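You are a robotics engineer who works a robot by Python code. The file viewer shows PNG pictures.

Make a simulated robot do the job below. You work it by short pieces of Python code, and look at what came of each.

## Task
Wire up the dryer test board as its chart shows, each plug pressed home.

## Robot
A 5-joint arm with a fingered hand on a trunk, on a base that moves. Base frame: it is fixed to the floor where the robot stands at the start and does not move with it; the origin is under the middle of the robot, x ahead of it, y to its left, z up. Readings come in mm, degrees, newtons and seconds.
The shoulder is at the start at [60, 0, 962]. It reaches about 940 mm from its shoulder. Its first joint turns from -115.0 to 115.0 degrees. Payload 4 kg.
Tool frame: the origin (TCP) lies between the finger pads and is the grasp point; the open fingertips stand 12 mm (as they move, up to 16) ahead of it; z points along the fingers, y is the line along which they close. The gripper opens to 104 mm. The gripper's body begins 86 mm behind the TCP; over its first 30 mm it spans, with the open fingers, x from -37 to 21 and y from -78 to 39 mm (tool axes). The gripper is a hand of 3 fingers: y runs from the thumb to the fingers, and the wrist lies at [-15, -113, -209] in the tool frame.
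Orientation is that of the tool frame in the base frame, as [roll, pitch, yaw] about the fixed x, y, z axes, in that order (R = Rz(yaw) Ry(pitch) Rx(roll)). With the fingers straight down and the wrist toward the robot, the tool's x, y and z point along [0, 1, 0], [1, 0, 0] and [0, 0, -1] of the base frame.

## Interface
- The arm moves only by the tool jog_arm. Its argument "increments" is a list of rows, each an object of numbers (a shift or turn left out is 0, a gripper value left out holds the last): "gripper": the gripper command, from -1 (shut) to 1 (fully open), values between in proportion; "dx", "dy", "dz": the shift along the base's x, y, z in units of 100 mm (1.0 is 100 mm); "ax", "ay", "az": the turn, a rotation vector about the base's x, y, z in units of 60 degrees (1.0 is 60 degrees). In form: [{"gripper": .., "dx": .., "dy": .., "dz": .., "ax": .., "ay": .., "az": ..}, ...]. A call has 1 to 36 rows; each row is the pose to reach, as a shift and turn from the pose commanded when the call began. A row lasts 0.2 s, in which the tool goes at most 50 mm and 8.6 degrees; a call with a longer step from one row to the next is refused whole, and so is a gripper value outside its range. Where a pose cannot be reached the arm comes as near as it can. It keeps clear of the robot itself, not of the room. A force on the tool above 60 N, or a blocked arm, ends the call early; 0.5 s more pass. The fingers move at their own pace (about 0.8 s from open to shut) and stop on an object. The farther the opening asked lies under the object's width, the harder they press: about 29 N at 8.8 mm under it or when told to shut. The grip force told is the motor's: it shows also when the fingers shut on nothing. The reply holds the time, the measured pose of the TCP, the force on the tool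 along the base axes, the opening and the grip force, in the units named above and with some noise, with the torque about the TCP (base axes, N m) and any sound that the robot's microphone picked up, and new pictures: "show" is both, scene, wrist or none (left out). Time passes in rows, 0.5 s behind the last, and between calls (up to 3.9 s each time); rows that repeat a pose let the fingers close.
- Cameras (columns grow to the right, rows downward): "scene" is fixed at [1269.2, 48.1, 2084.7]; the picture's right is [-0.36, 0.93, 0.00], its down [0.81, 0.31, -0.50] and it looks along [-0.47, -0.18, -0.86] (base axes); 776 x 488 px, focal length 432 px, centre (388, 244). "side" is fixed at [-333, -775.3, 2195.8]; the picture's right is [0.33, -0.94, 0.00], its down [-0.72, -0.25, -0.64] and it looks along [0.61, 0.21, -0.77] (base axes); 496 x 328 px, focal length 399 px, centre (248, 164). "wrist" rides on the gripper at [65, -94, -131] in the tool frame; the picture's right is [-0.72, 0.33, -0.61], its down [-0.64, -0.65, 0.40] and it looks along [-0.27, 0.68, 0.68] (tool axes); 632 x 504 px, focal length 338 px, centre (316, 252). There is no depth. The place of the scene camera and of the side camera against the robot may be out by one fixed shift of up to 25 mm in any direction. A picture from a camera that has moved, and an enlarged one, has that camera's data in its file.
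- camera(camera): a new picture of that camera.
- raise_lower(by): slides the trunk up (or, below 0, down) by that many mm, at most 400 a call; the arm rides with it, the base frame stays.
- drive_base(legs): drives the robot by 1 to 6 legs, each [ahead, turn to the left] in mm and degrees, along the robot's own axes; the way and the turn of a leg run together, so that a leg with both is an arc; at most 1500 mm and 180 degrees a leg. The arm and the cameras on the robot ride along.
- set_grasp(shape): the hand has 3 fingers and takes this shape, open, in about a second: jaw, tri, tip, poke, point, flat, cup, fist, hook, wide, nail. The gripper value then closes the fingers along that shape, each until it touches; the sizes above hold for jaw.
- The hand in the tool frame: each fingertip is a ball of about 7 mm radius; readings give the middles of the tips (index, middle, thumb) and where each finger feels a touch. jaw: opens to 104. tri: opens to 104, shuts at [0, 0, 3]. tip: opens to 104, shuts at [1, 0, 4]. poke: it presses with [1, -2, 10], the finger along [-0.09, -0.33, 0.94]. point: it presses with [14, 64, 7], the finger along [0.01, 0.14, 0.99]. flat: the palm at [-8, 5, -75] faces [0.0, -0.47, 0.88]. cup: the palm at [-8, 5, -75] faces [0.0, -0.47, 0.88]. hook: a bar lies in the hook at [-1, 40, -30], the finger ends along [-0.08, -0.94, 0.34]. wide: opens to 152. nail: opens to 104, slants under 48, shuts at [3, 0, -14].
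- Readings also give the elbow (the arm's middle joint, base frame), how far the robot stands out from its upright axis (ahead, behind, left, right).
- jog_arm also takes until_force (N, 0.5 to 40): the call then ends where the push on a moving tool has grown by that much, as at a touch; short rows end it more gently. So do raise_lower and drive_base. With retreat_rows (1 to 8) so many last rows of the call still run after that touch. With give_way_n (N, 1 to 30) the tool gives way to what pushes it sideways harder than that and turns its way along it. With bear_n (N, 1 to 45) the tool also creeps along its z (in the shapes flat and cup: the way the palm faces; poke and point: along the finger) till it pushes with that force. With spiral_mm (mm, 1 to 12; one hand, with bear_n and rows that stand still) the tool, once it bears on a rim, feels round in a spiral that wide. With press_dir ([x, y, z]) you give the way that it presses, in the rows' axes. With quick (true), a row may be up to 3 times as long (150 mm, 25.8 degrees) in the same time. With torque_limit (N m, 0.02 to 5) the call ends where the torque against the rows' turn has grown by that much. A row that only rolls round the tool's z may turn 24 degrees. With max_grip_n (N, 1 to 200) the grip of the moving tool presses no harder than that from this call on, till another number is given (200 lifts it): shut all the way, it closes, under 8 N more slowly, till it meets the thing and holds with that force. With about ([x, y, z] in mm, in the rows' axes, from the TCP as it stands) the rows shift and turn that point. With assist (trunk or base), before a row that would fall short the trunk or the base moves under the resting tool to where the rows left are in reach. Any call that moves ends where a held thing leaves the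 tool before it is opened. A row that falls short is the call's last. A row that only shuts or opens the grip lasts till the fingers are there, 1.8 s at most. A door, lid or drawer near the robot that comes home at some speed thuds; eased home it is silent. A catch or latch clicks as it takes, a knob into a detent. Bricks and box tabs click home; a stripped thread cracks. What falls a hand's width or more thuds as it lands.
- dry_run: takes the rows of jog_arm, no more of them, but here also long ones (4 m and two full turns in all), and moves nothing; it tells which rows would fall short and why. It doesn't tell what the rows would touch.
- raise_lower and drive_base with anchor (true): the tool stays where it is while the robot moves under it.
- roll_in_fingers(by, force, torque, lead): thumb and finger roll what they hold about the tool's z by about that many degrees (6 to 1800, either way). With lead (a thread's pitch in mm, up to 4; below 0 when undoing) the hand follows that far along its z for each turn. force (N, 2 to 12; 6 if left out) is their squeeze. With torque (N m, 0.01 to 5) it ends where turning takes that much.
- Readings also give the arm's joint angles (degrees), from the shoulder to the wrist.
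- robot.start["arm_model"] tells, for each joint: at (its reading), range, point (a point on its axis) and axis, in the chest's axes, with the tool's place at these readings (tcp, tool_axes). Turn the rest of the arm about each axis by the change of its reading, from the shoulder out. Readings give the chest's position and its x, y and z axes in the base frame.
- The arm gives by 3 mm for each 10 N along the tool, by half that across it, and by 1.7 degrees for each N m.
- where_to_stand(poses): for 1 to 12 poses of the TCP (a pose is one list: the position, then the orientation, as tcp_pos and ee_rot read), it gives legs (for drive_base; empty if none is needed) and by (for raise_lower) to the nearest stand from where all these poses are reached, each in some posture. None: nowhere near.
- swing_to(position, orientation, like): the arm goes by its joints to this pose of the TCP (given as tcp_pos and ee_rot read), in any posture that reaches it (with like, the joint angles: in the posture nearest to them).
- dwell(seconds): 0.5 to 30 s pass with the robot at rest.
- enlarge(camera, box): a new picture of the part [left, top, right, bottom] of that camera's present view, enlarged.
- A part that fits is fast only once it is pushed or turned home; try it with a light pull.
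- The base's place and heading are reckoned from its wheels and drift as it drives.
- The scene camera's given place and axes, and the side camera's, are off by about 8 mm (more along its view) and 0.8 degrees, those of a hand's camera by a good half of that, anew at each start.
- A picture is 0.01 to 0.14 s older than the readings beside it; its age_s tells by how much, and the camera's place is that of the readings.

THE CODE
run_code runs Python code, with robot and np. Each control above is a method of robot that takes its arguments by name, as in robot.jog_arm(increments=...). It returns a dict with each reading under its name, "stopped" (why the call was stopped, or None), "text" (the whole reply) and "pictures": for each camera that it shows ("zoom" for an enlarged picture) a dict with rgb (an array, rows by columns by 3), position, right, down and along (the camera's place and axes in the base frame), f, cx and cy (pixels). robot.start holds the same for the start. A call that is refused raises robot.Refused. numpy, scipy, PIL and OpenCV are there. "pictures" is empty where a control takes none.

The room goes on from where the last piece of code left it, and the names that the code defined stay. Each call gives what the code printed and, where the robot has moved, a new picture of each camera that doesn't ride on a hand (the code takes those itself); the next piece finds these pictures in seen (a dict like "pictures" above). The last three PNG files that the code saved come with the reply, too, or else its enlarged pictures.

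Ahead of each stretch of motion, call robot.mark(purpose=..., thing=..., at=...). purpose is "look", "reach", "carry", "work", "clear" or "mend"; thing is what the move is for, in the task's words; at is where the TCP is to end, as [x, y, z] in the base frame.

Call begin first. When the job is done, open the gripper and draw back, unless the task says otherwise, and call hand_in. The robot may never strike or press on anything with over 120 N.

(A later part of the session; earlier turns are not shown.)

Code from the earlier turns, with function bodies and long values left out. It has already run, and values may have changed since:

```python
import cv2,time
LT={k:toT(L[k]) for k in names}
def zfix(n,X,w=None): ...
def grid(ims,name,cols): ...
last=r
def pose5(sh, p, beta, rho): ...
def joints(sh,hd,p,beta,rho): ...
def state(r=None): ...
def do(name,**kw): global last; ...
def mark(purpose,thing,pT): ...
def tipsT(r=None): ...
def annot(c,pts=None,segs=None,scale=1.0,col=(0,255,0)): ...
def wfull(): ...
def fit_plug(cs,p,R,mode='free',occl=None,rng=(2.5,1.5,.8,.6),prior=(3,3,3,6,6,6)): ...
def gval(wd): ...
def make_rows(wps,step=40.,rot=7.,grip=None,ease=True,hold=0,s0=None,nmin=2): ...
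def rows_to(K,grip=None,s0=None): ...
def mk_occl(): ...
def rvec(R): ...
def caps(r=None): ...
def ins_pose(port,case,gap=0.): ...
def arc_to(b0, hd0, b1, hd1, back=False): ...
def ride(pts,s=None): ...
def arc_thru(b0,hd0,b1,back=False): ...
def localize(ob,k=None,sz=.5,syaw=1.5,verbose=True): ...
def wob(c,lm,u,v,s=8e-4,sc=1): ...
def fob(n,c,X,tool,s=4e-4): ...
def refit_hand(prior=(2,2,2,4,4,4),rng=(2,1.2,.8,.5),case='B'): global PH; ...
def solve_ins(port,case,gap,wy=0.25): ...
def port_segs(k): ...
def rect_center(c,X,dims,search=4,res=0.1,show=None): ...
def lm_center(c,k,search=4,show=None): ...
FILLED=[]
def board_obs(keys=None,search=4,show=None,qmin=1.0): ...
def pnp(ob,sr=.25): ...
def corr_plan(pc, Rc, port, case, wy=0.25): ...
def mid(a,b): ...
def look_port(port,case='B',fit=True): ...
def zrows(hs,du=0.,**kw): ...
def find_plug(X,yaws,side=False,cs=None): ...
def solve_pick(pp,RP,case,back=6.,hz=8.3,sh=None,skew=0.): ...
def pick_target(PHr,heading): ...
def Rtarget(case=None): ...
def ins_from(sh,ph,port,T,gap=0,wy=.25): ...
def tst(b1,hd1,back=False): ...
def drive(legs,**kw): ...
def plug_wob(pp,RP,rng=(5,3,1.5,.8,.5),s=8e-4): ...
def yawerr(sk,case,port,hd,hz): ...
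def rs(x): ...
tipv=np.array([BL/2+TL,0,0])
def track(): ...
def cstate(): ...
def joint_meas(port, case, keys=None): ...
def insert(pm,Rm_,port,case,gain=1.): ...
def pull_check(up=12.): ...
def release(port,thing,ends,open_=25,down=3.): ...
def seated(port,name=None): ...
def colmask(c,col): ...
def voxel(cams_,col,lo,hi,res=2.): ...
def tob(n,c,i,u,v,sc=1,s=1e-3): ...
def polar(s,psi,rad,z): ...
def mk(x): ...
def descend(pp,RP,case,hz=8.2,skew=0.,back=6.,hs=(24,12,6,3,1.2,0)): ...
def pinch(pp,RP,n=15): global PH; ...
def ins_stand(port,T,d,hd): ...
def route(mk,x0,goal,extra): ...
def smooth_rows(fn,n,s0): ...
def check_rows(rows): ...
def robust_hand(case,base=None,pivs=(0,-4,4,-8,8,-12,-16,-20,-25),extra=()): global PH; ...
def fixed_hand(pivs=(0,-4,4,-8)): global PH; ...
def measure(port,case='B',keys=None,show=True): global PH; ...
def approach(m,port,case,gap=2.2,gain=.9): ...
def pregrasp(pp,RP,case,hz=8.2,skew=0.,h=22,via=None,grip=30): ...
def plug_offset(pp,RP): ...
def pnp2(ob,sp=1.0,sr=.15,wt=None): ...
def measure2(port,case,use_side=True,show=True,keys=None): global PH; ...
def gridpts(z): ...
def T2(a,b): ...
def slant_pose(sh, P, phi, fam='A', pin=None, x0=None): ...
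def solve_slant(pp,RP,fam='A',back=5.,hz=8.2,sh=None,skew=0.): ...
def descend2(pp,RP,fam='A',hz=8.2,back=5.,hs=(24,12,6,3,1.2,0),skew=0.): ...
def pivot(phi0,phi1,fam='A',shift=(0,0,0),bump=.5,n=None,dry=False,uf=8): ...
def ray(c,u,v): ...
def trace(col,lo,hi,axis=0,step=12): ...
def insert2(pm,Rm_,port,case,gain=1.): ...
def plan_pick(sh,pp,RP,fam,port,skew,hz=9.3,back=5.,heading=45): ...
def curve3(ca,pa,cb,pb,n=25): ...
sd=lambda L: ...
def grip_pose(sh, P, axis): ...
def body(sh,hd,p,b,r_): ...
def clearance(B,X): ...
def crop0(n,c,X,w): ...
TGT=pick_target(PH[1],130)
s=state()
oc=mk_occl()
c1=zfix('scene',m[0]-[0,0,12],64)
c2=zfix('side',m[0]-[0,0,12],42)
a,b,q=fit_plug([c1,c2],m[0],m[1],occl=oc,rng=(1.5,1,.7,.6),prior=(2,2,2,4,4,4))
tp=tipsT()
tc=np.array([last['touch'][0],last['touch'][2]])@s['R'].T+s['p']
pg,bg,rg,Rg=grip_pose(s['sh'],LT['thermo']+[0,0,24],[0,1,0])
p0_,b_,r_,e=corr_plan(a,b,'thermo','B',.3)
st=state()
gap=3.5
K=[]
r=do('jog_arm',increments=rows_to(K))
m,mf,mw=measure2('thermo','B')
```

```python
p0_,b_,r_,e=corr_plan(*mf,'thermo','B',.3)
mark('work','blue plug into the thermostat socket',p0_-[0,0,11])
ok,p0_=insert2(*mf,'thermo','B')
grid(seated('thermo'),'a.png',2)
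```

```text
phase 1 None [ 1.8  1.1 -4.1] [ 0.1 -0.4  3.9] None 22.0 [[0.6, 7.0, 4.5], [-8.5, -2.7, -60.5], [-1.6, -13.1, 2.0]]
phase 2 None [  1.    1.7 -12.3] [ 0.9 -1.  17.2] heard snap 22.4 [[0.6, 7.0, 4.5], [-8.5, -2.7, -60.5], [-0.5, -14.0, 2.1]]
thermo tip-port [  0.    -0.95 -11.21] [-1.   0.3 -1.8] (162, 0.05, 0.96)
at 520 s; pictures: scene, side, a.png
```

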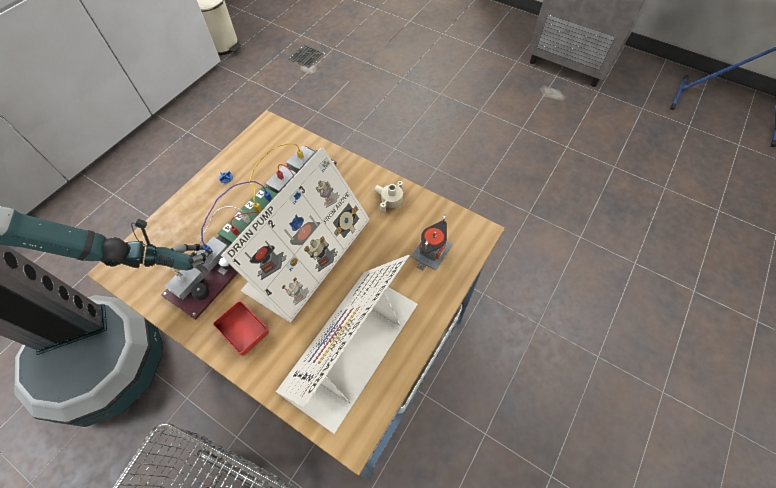

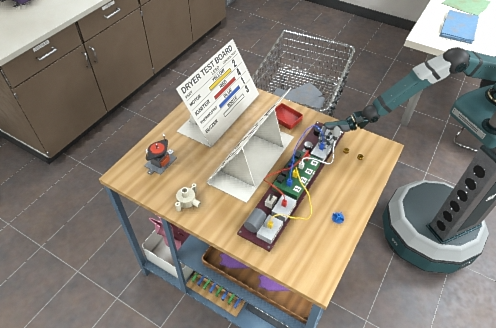

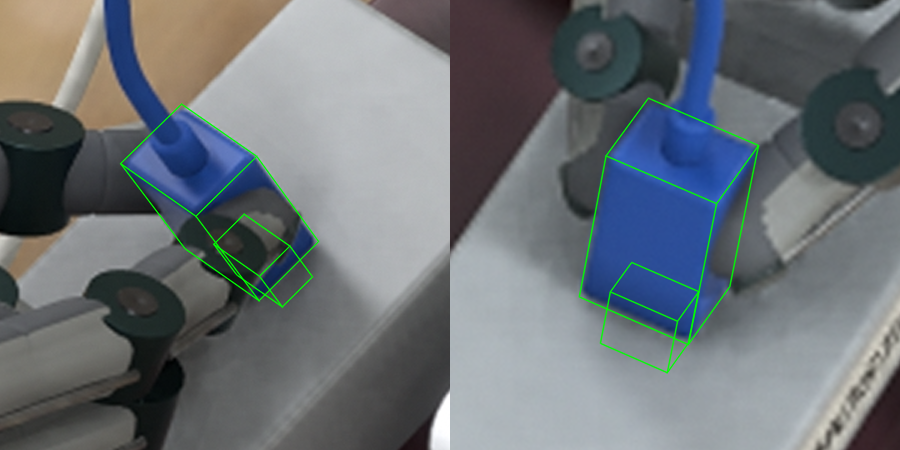

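```python
mark('work','blue plug in the thermostat socket, light pull',state()['p']+[0,0,4])
pull_check(15.)
ims=seated('thermo')+seated('buzzer'); grid(ims,'a.png',4)
st=state(); print(st['p'],st['beta'],st['rho'],st['R'][:,2])
```

```text
pull [-1.2  0.1 -1.7] rose 3.3 None
thermo tip-port [  0.4   -0.74 -11.31] [ 0.4 -0.2  0.2] (156, 0.07, 0.94)
buzzer tip-port [  0.1   -1.13 -11.83] [-2.   0.3  3. ] (97, 0.09, 0.98)
[598.01485732 298.99034377 945.77642027] 119.79665069979973 69.51582900777753 [-0.81152996  0.0759753  -0.57935039]
at 522 s; pictures: scene, side, a.png
```

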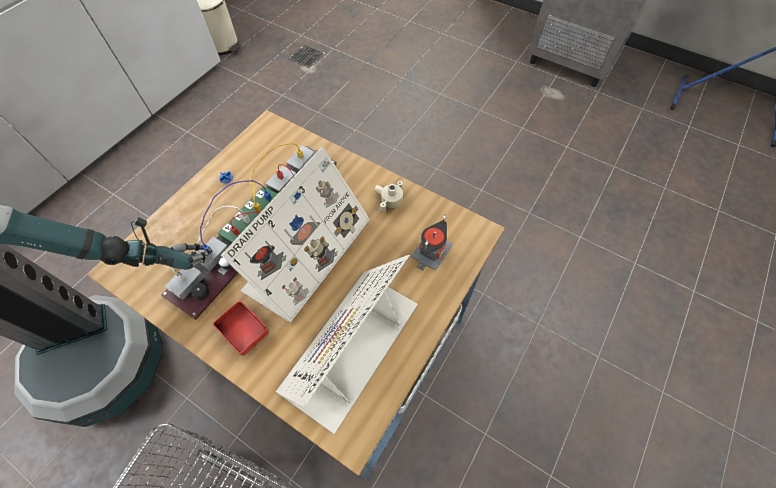

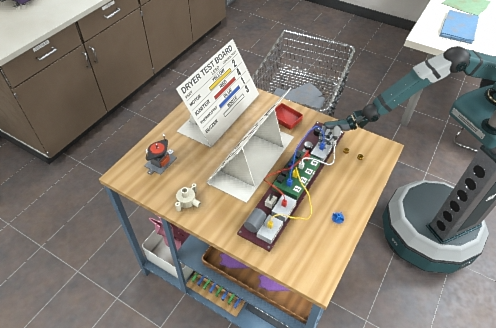

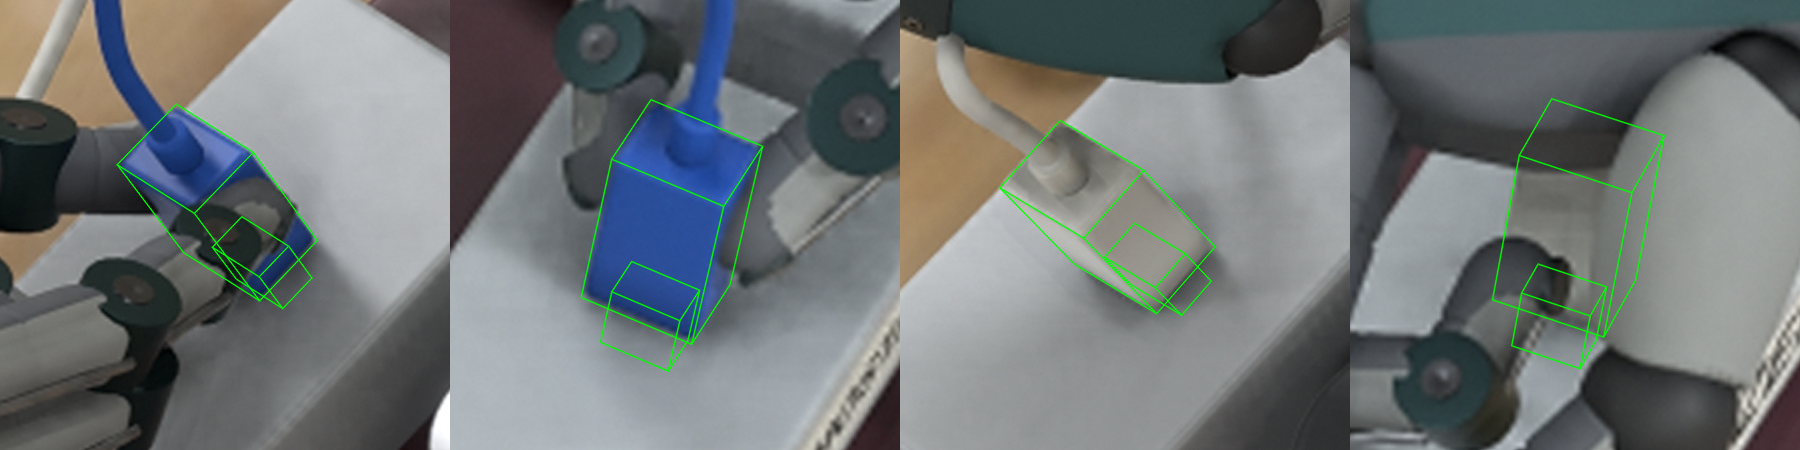

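```python
c1=zfix('scene',np.array([640,270,990.]),300); c2=zfix('side',np.array([640,270,990.]),230); cw=wfull()
ims=[annot(c1,None,[],scale=1),annot(c2,None,[],scale=1.4),annot(cw,None,[],scale=1)]
print([i.shape for i in ims])
grid(ims[:2],'a.png',2); grid(ims[2:],'b.png',1)
```

```text
Traceback (most recent call last):
  File "code181", line 2, in <module>
    ims=[annot(c1,None,[],scale=1),annot(c2,None,[],scale=1.4),annot(cw,None,[],scale=1)]
                                                               ~~~~~^^^^^^^^^^^^^^^^^^^^
  File "code15", line 7, in annot
    im=cv2.resize(c.rgb,None,fx=scale,fy=scale,interpolation=cv2.INTER_CUBIC).copy()
                  ^^^^^
AttributeError: 'dict' object has no attribute 'rgb'
at 522 s; pictures: 1160_zoom.png, 1161_zoom.png
```

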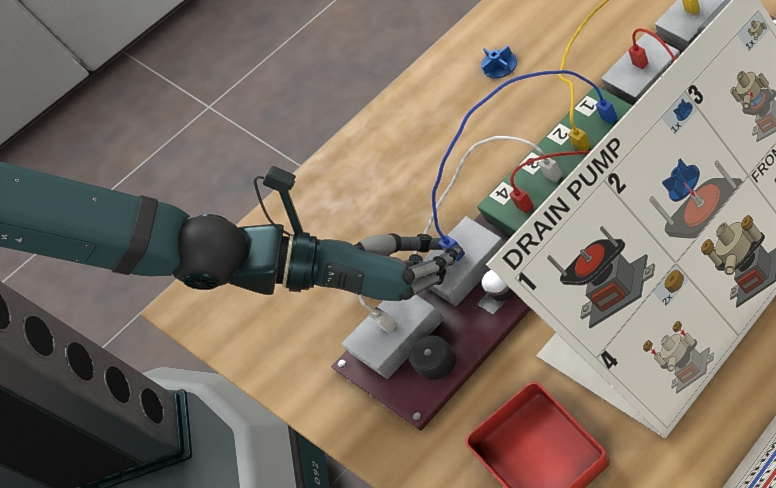

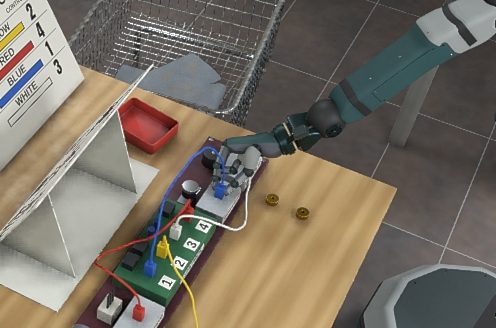

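```python
st=state(); zt=st['R'][:,2]; p=st['p']
end=polar(st,st['psi'],np.linalg.norm(p[:2]-st['sh'][:2])-190,1160.) if False else np.array([740.,170.,1160.])
wps=[(p-zt*22+[0,0,0],st['beta'],st['rho']),(p-zt*48+[0,0,14],st['beta'],st['rho']),(np.array([668.,275.,1060.]),st['beta'],st['rho']),(end,st['beta'],st['rho'])]
rw,Q=make_rows(wps,step=32,grip=lambda t:gval(26) if t<.3 else (gval(26)+(1-gval(26))*min(1,max(0,(t-.45)/.45))))
rows=zrows([-1.5,-1.5],grip=gval(26))+rw
for q,w in zip(Q,rw): print(q.round(0),round(w['gripper'],2))
print(robot.dry_run(increments=rows)['text'][:400])
```

```text
[606. 298. 950. 120.  70.] -0.5
[622. 297. 965. 120.  70.] -0.5
[638. 295. 990. 120.  70.] -0.5
[ 650.  290. 1017.  120.   70.] -0.5
[ 661.  281. 1045.  120.   70.] -0.5
[ 673.  270. 1070.  120.   70.] -0.48
[ 687.  255. 1093.  120.   70.] -0.18
[ 700.  237. 1113.  120.   70.] 0.12
[ 714.  217. 1131.  120.   70.] 0.42
[ 727.  194. 1147.  120.   70.] 0.73
[ 736.  177. 1156.  120.   70.] 1.0
[ 740.  170. 1160.  120.   70.] 1.0
every row is in reach
fingertips at the last pose, as now bent (base frame): [[969.0, -930.0, 1159.0], [1016.0, -964.0, 1188.0], [964.0, -950.0, 1157.0]]
at 522 s; pictures: scene, side
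```

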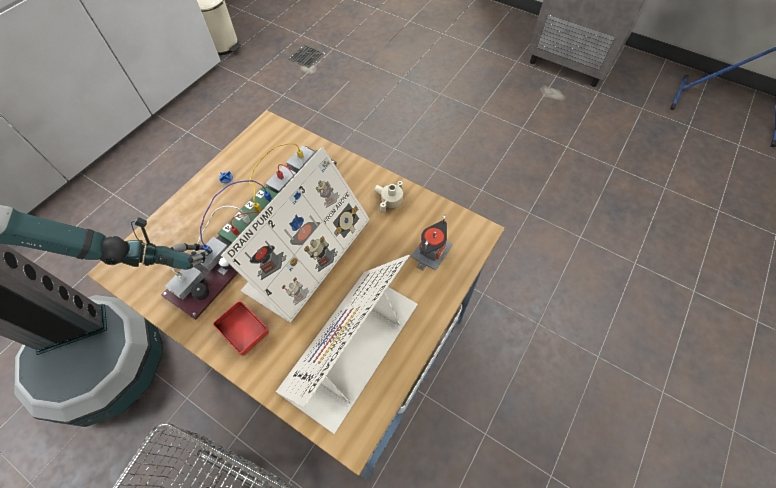

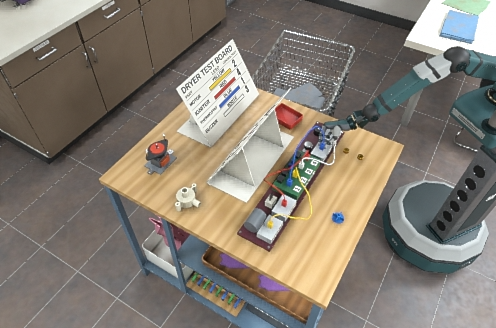

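```python
mark('clear','blue plug in the thermostat socket',end)
r=do('jog_arm',increments=rows); print(r['stopped'],r['wrist_force'],r.get('heard'),r['fingertips']); FILLED.append('thermo')
print(list(LT.keys()),FILLED)
ims=[]
for p_ in FILLED: ims.append(seated(p_))
grid([i for pr in ims[:4] for i in pr],'a.png',4); grid([i for pr in ims[4:] for i in pr],'b.png',4)
```

```text
None [0.5, 0.3, -0.8] None [[0.0, 58.6, 2.5], [-7.6, -3.3, -46.7], [0.0, -59.3, 2.8]]
['motor', 'igniter', 'p1', 'p2', 'p3', 'p4', 'thermo', 'buzzer', 'nut1', 'nut2', 'buzz_top', 'screwFL', 'screwFR', 'screwNL', 'ign_c', 'pumpchart_topF', 'pumpchart_botN', 'pumpchart_backF', 'dry_topN', 'dry_topF', 'dry_botF', 'dry_backN', 'tableNL', 'housing', 'stud1', 'stud2', 'tableNR', 'tableFR', 'red_near', 'red_far', 'blue_near', 'blue_far', 'wh_near', 'redc', 'l1', 'l2', 'l3', 'l4'] ['p4', 'igniter', 'p2', 'motor', 'p3', 'buzzer', 'p1', 'thermo']
p4 tip-port [  0.29  -0.32 -11.13] [ 0.1 -0.2 -0.3] (224, 0.06, 0.96)
igniter tip-port [  0.2   -0.5  -10.73] [-1.4 -1.2  0.5] (276, 0.08, 0.98)
p2 tip-port [  0.19  -0.74 -11.15] [-2.2  0.1  3.4] (240, 0.13, 0.89)
motor tip-port [ -0.    -0.51 -11.27] [-0.   0.2 -1.7] (264, 0.09, 0.92)
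p3 tip-port [  0.22  -0.83 -11.05] [-0.3 -0.2  2.9] (265, 0.15, 0.89)
buzzer tip-port [  0.32  -0.52 -10.74] [-0.7  0.2  1.9] (254, 0.12, 0.89)
p1 tip-port [-1.000e-02 -7.000e-01 -1.106e+01] [-1.   0.5 -1.6] (260, 0.09, 0.86)
thermo tip-port [  0.4   -0.66 -11.28] [ 0.7 -0.1  1.4] (269, 0.09, 0.97)
at 540 s; pictures: scene, side, a.png, b.png
```

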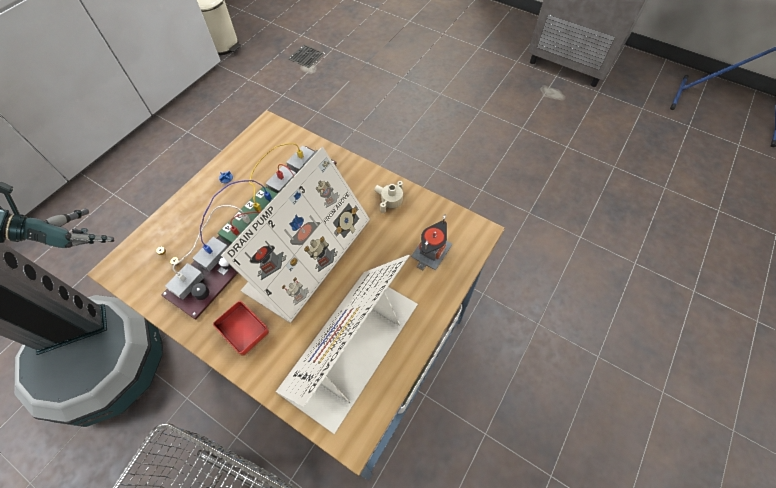

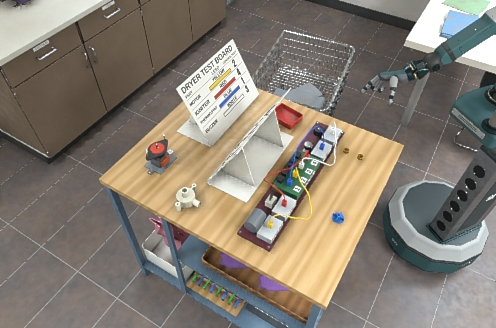

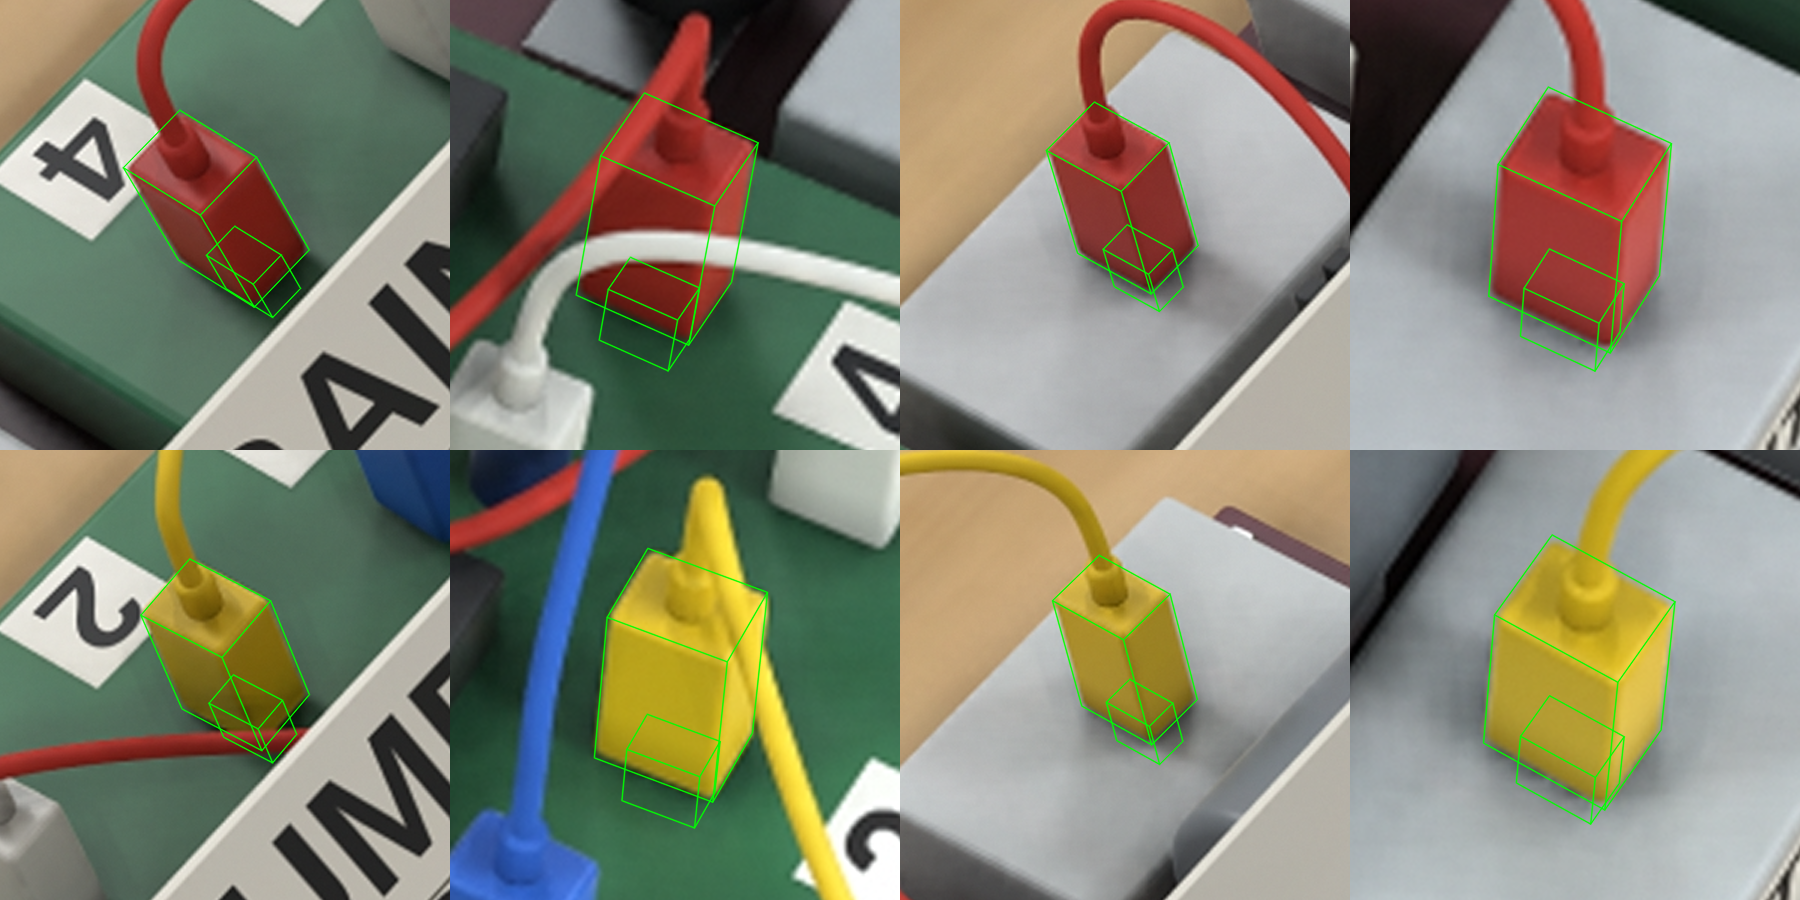

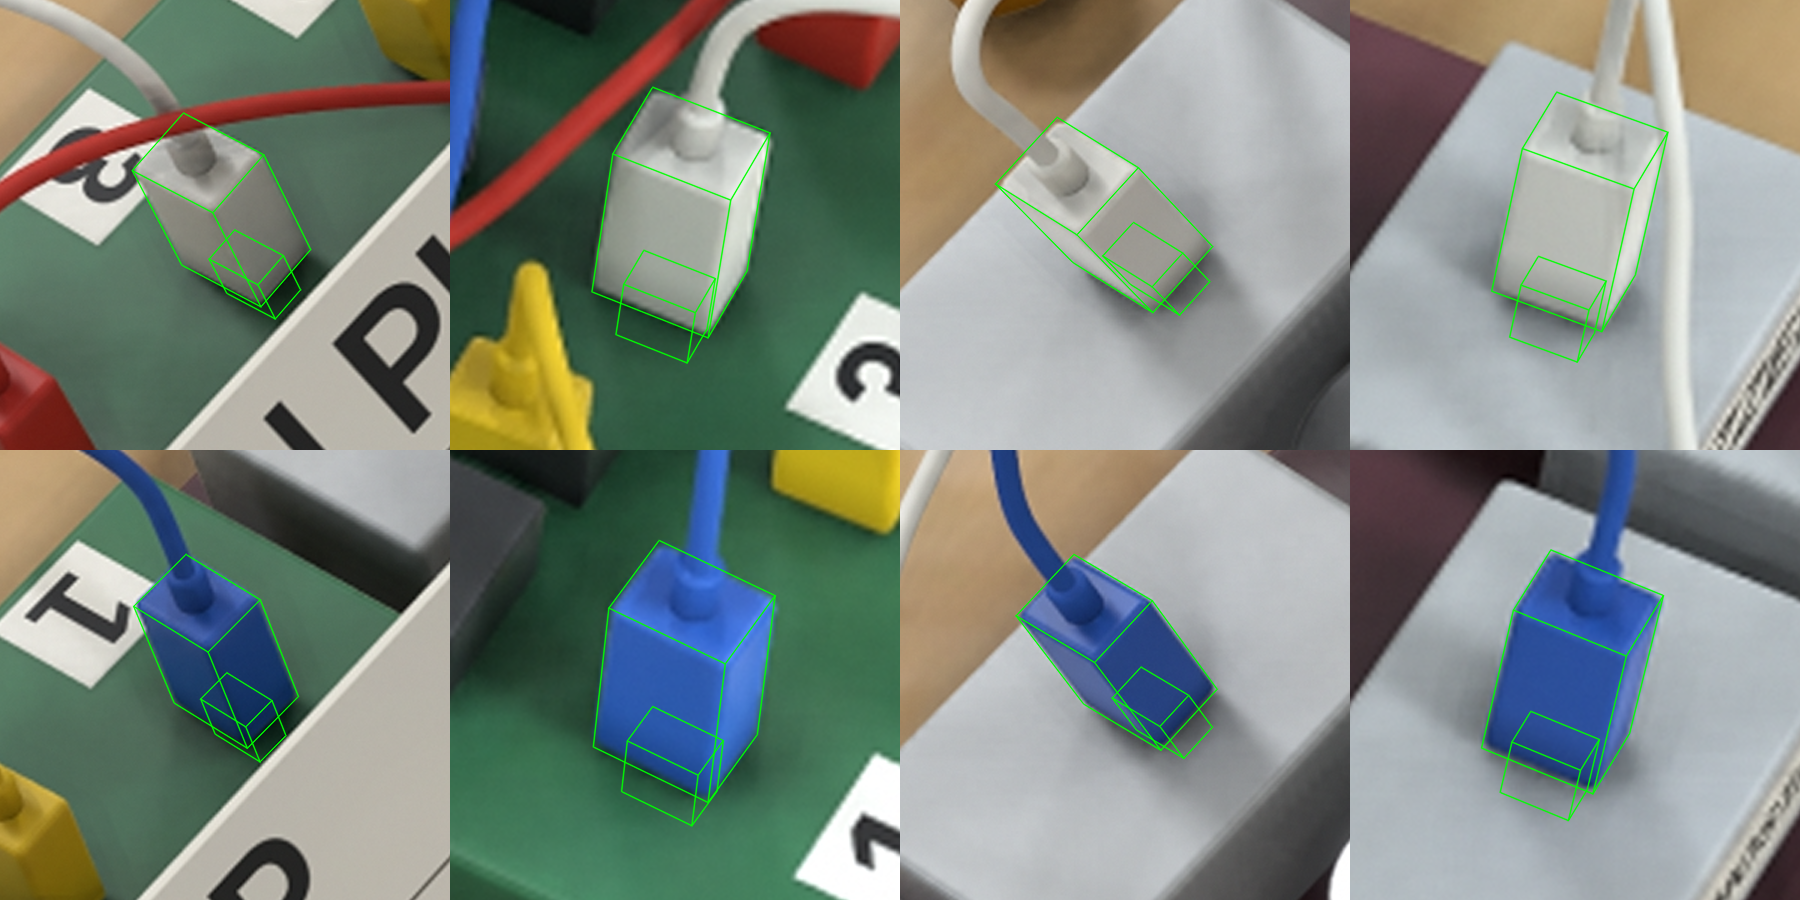

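```python
s0=robot.start['pictures']; print(s0.keys())
n1=robot.camera(camera='scene')['pictures']['scene']['rgb']; n2=robot.camera(camera='side')['pictures']['side']['rgb']
def up(i,b,k): return cv2.resize(np.ascontiguousarray(i[b[1]:b[3],b[0]:b[2]]),None,fx=k,fy=k,interpolation=cv2.INTER_CUBIC)
from PIL import Image
Image.fromarray(np.hstack([up(s0['scene']['rgb'],(80,100,510,480),2),up(n1,(80,100,510,480),2)])).save('a.png')
if 'side' in s0: Image.fromarray(np.hstack([up(s0['side']['rgb'],(90,30,410,320),2.7),up(n2,(90,30,410,320),2.7)])).save('b.png')
z1=robot.enlarge(camera='side',box=[165,35,265,125])['pictures']['zoom']['rgb']; z2=robot.enlarge(camera='side',box=[225,110,375,255])['pictures']['zoom']['rgb']
z1=cv2.resize(z1,None,fx=800/z1.shape[0],fy=800/z1.shape[0],interpolation=cv2.INTER_CUBIC); z2=cv2.resize(z2,None,fx=800/z2.shape[0],fy=800/z2.shape[0],interpolation=cv2.INTER_CUBIC)
Image.fromarray(np.hstack([z1[:798],z2[:798]])).save('c.png')
```

```text
dict_keys(['scene', 'wrist', 'side'])
at 544 s; pictures: a.png, b.png
```

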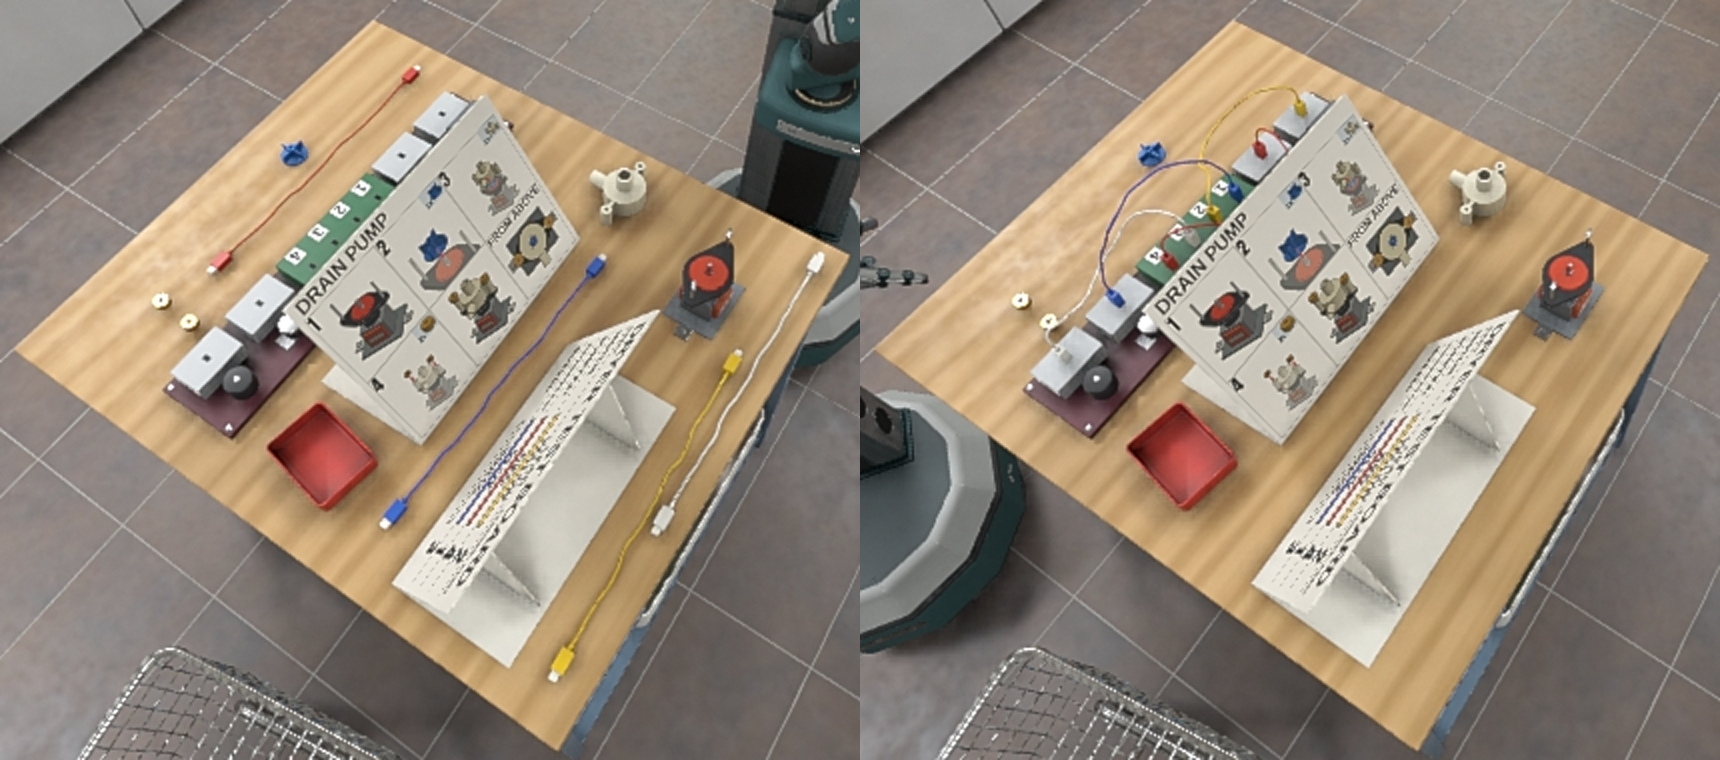

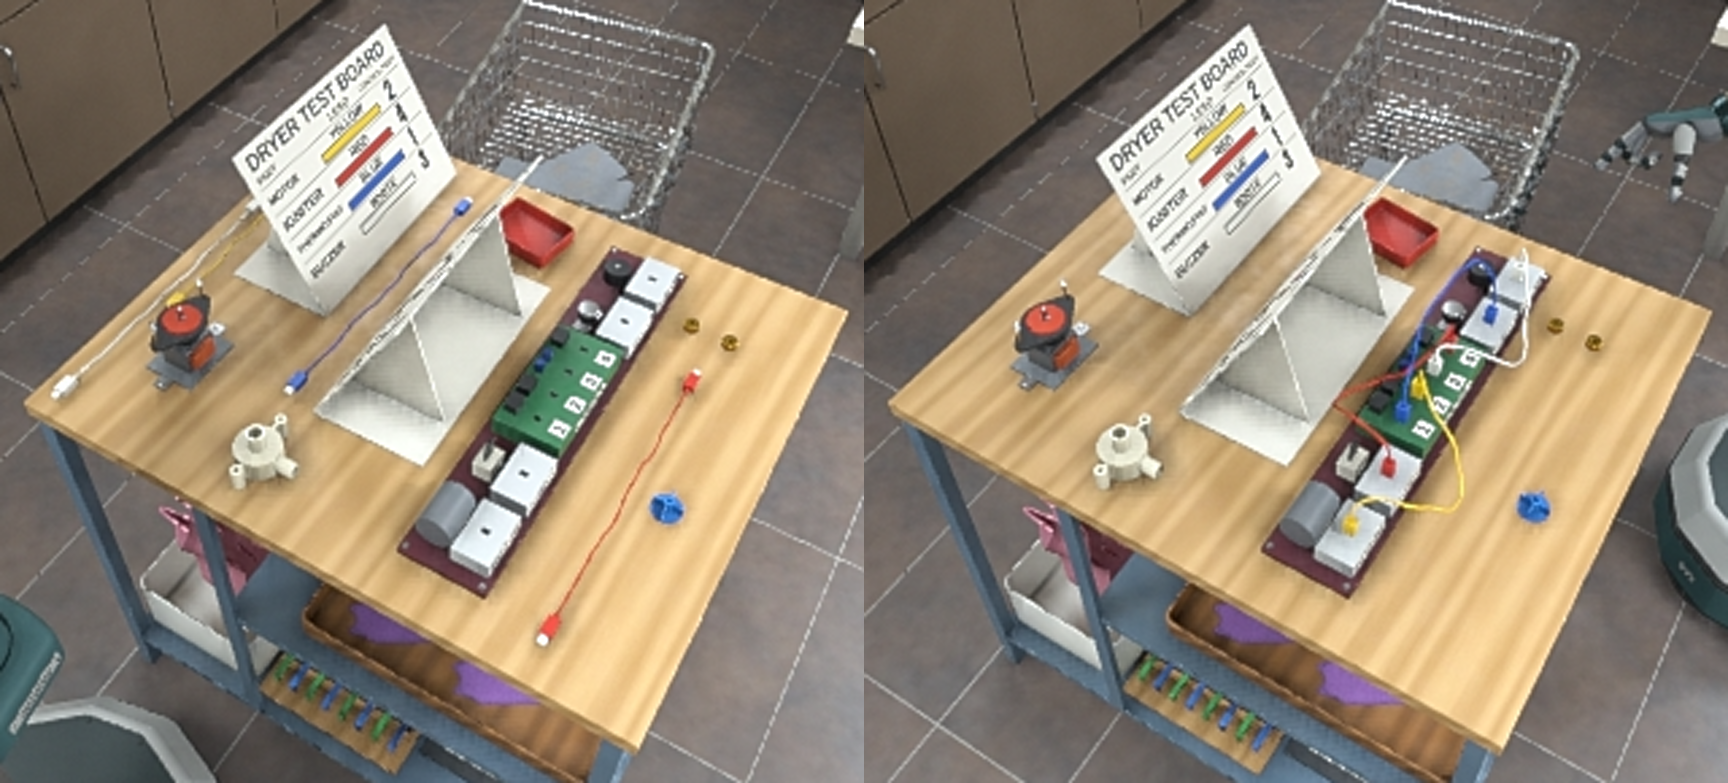

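Request:
hand_in()

```text
Handed in.
```

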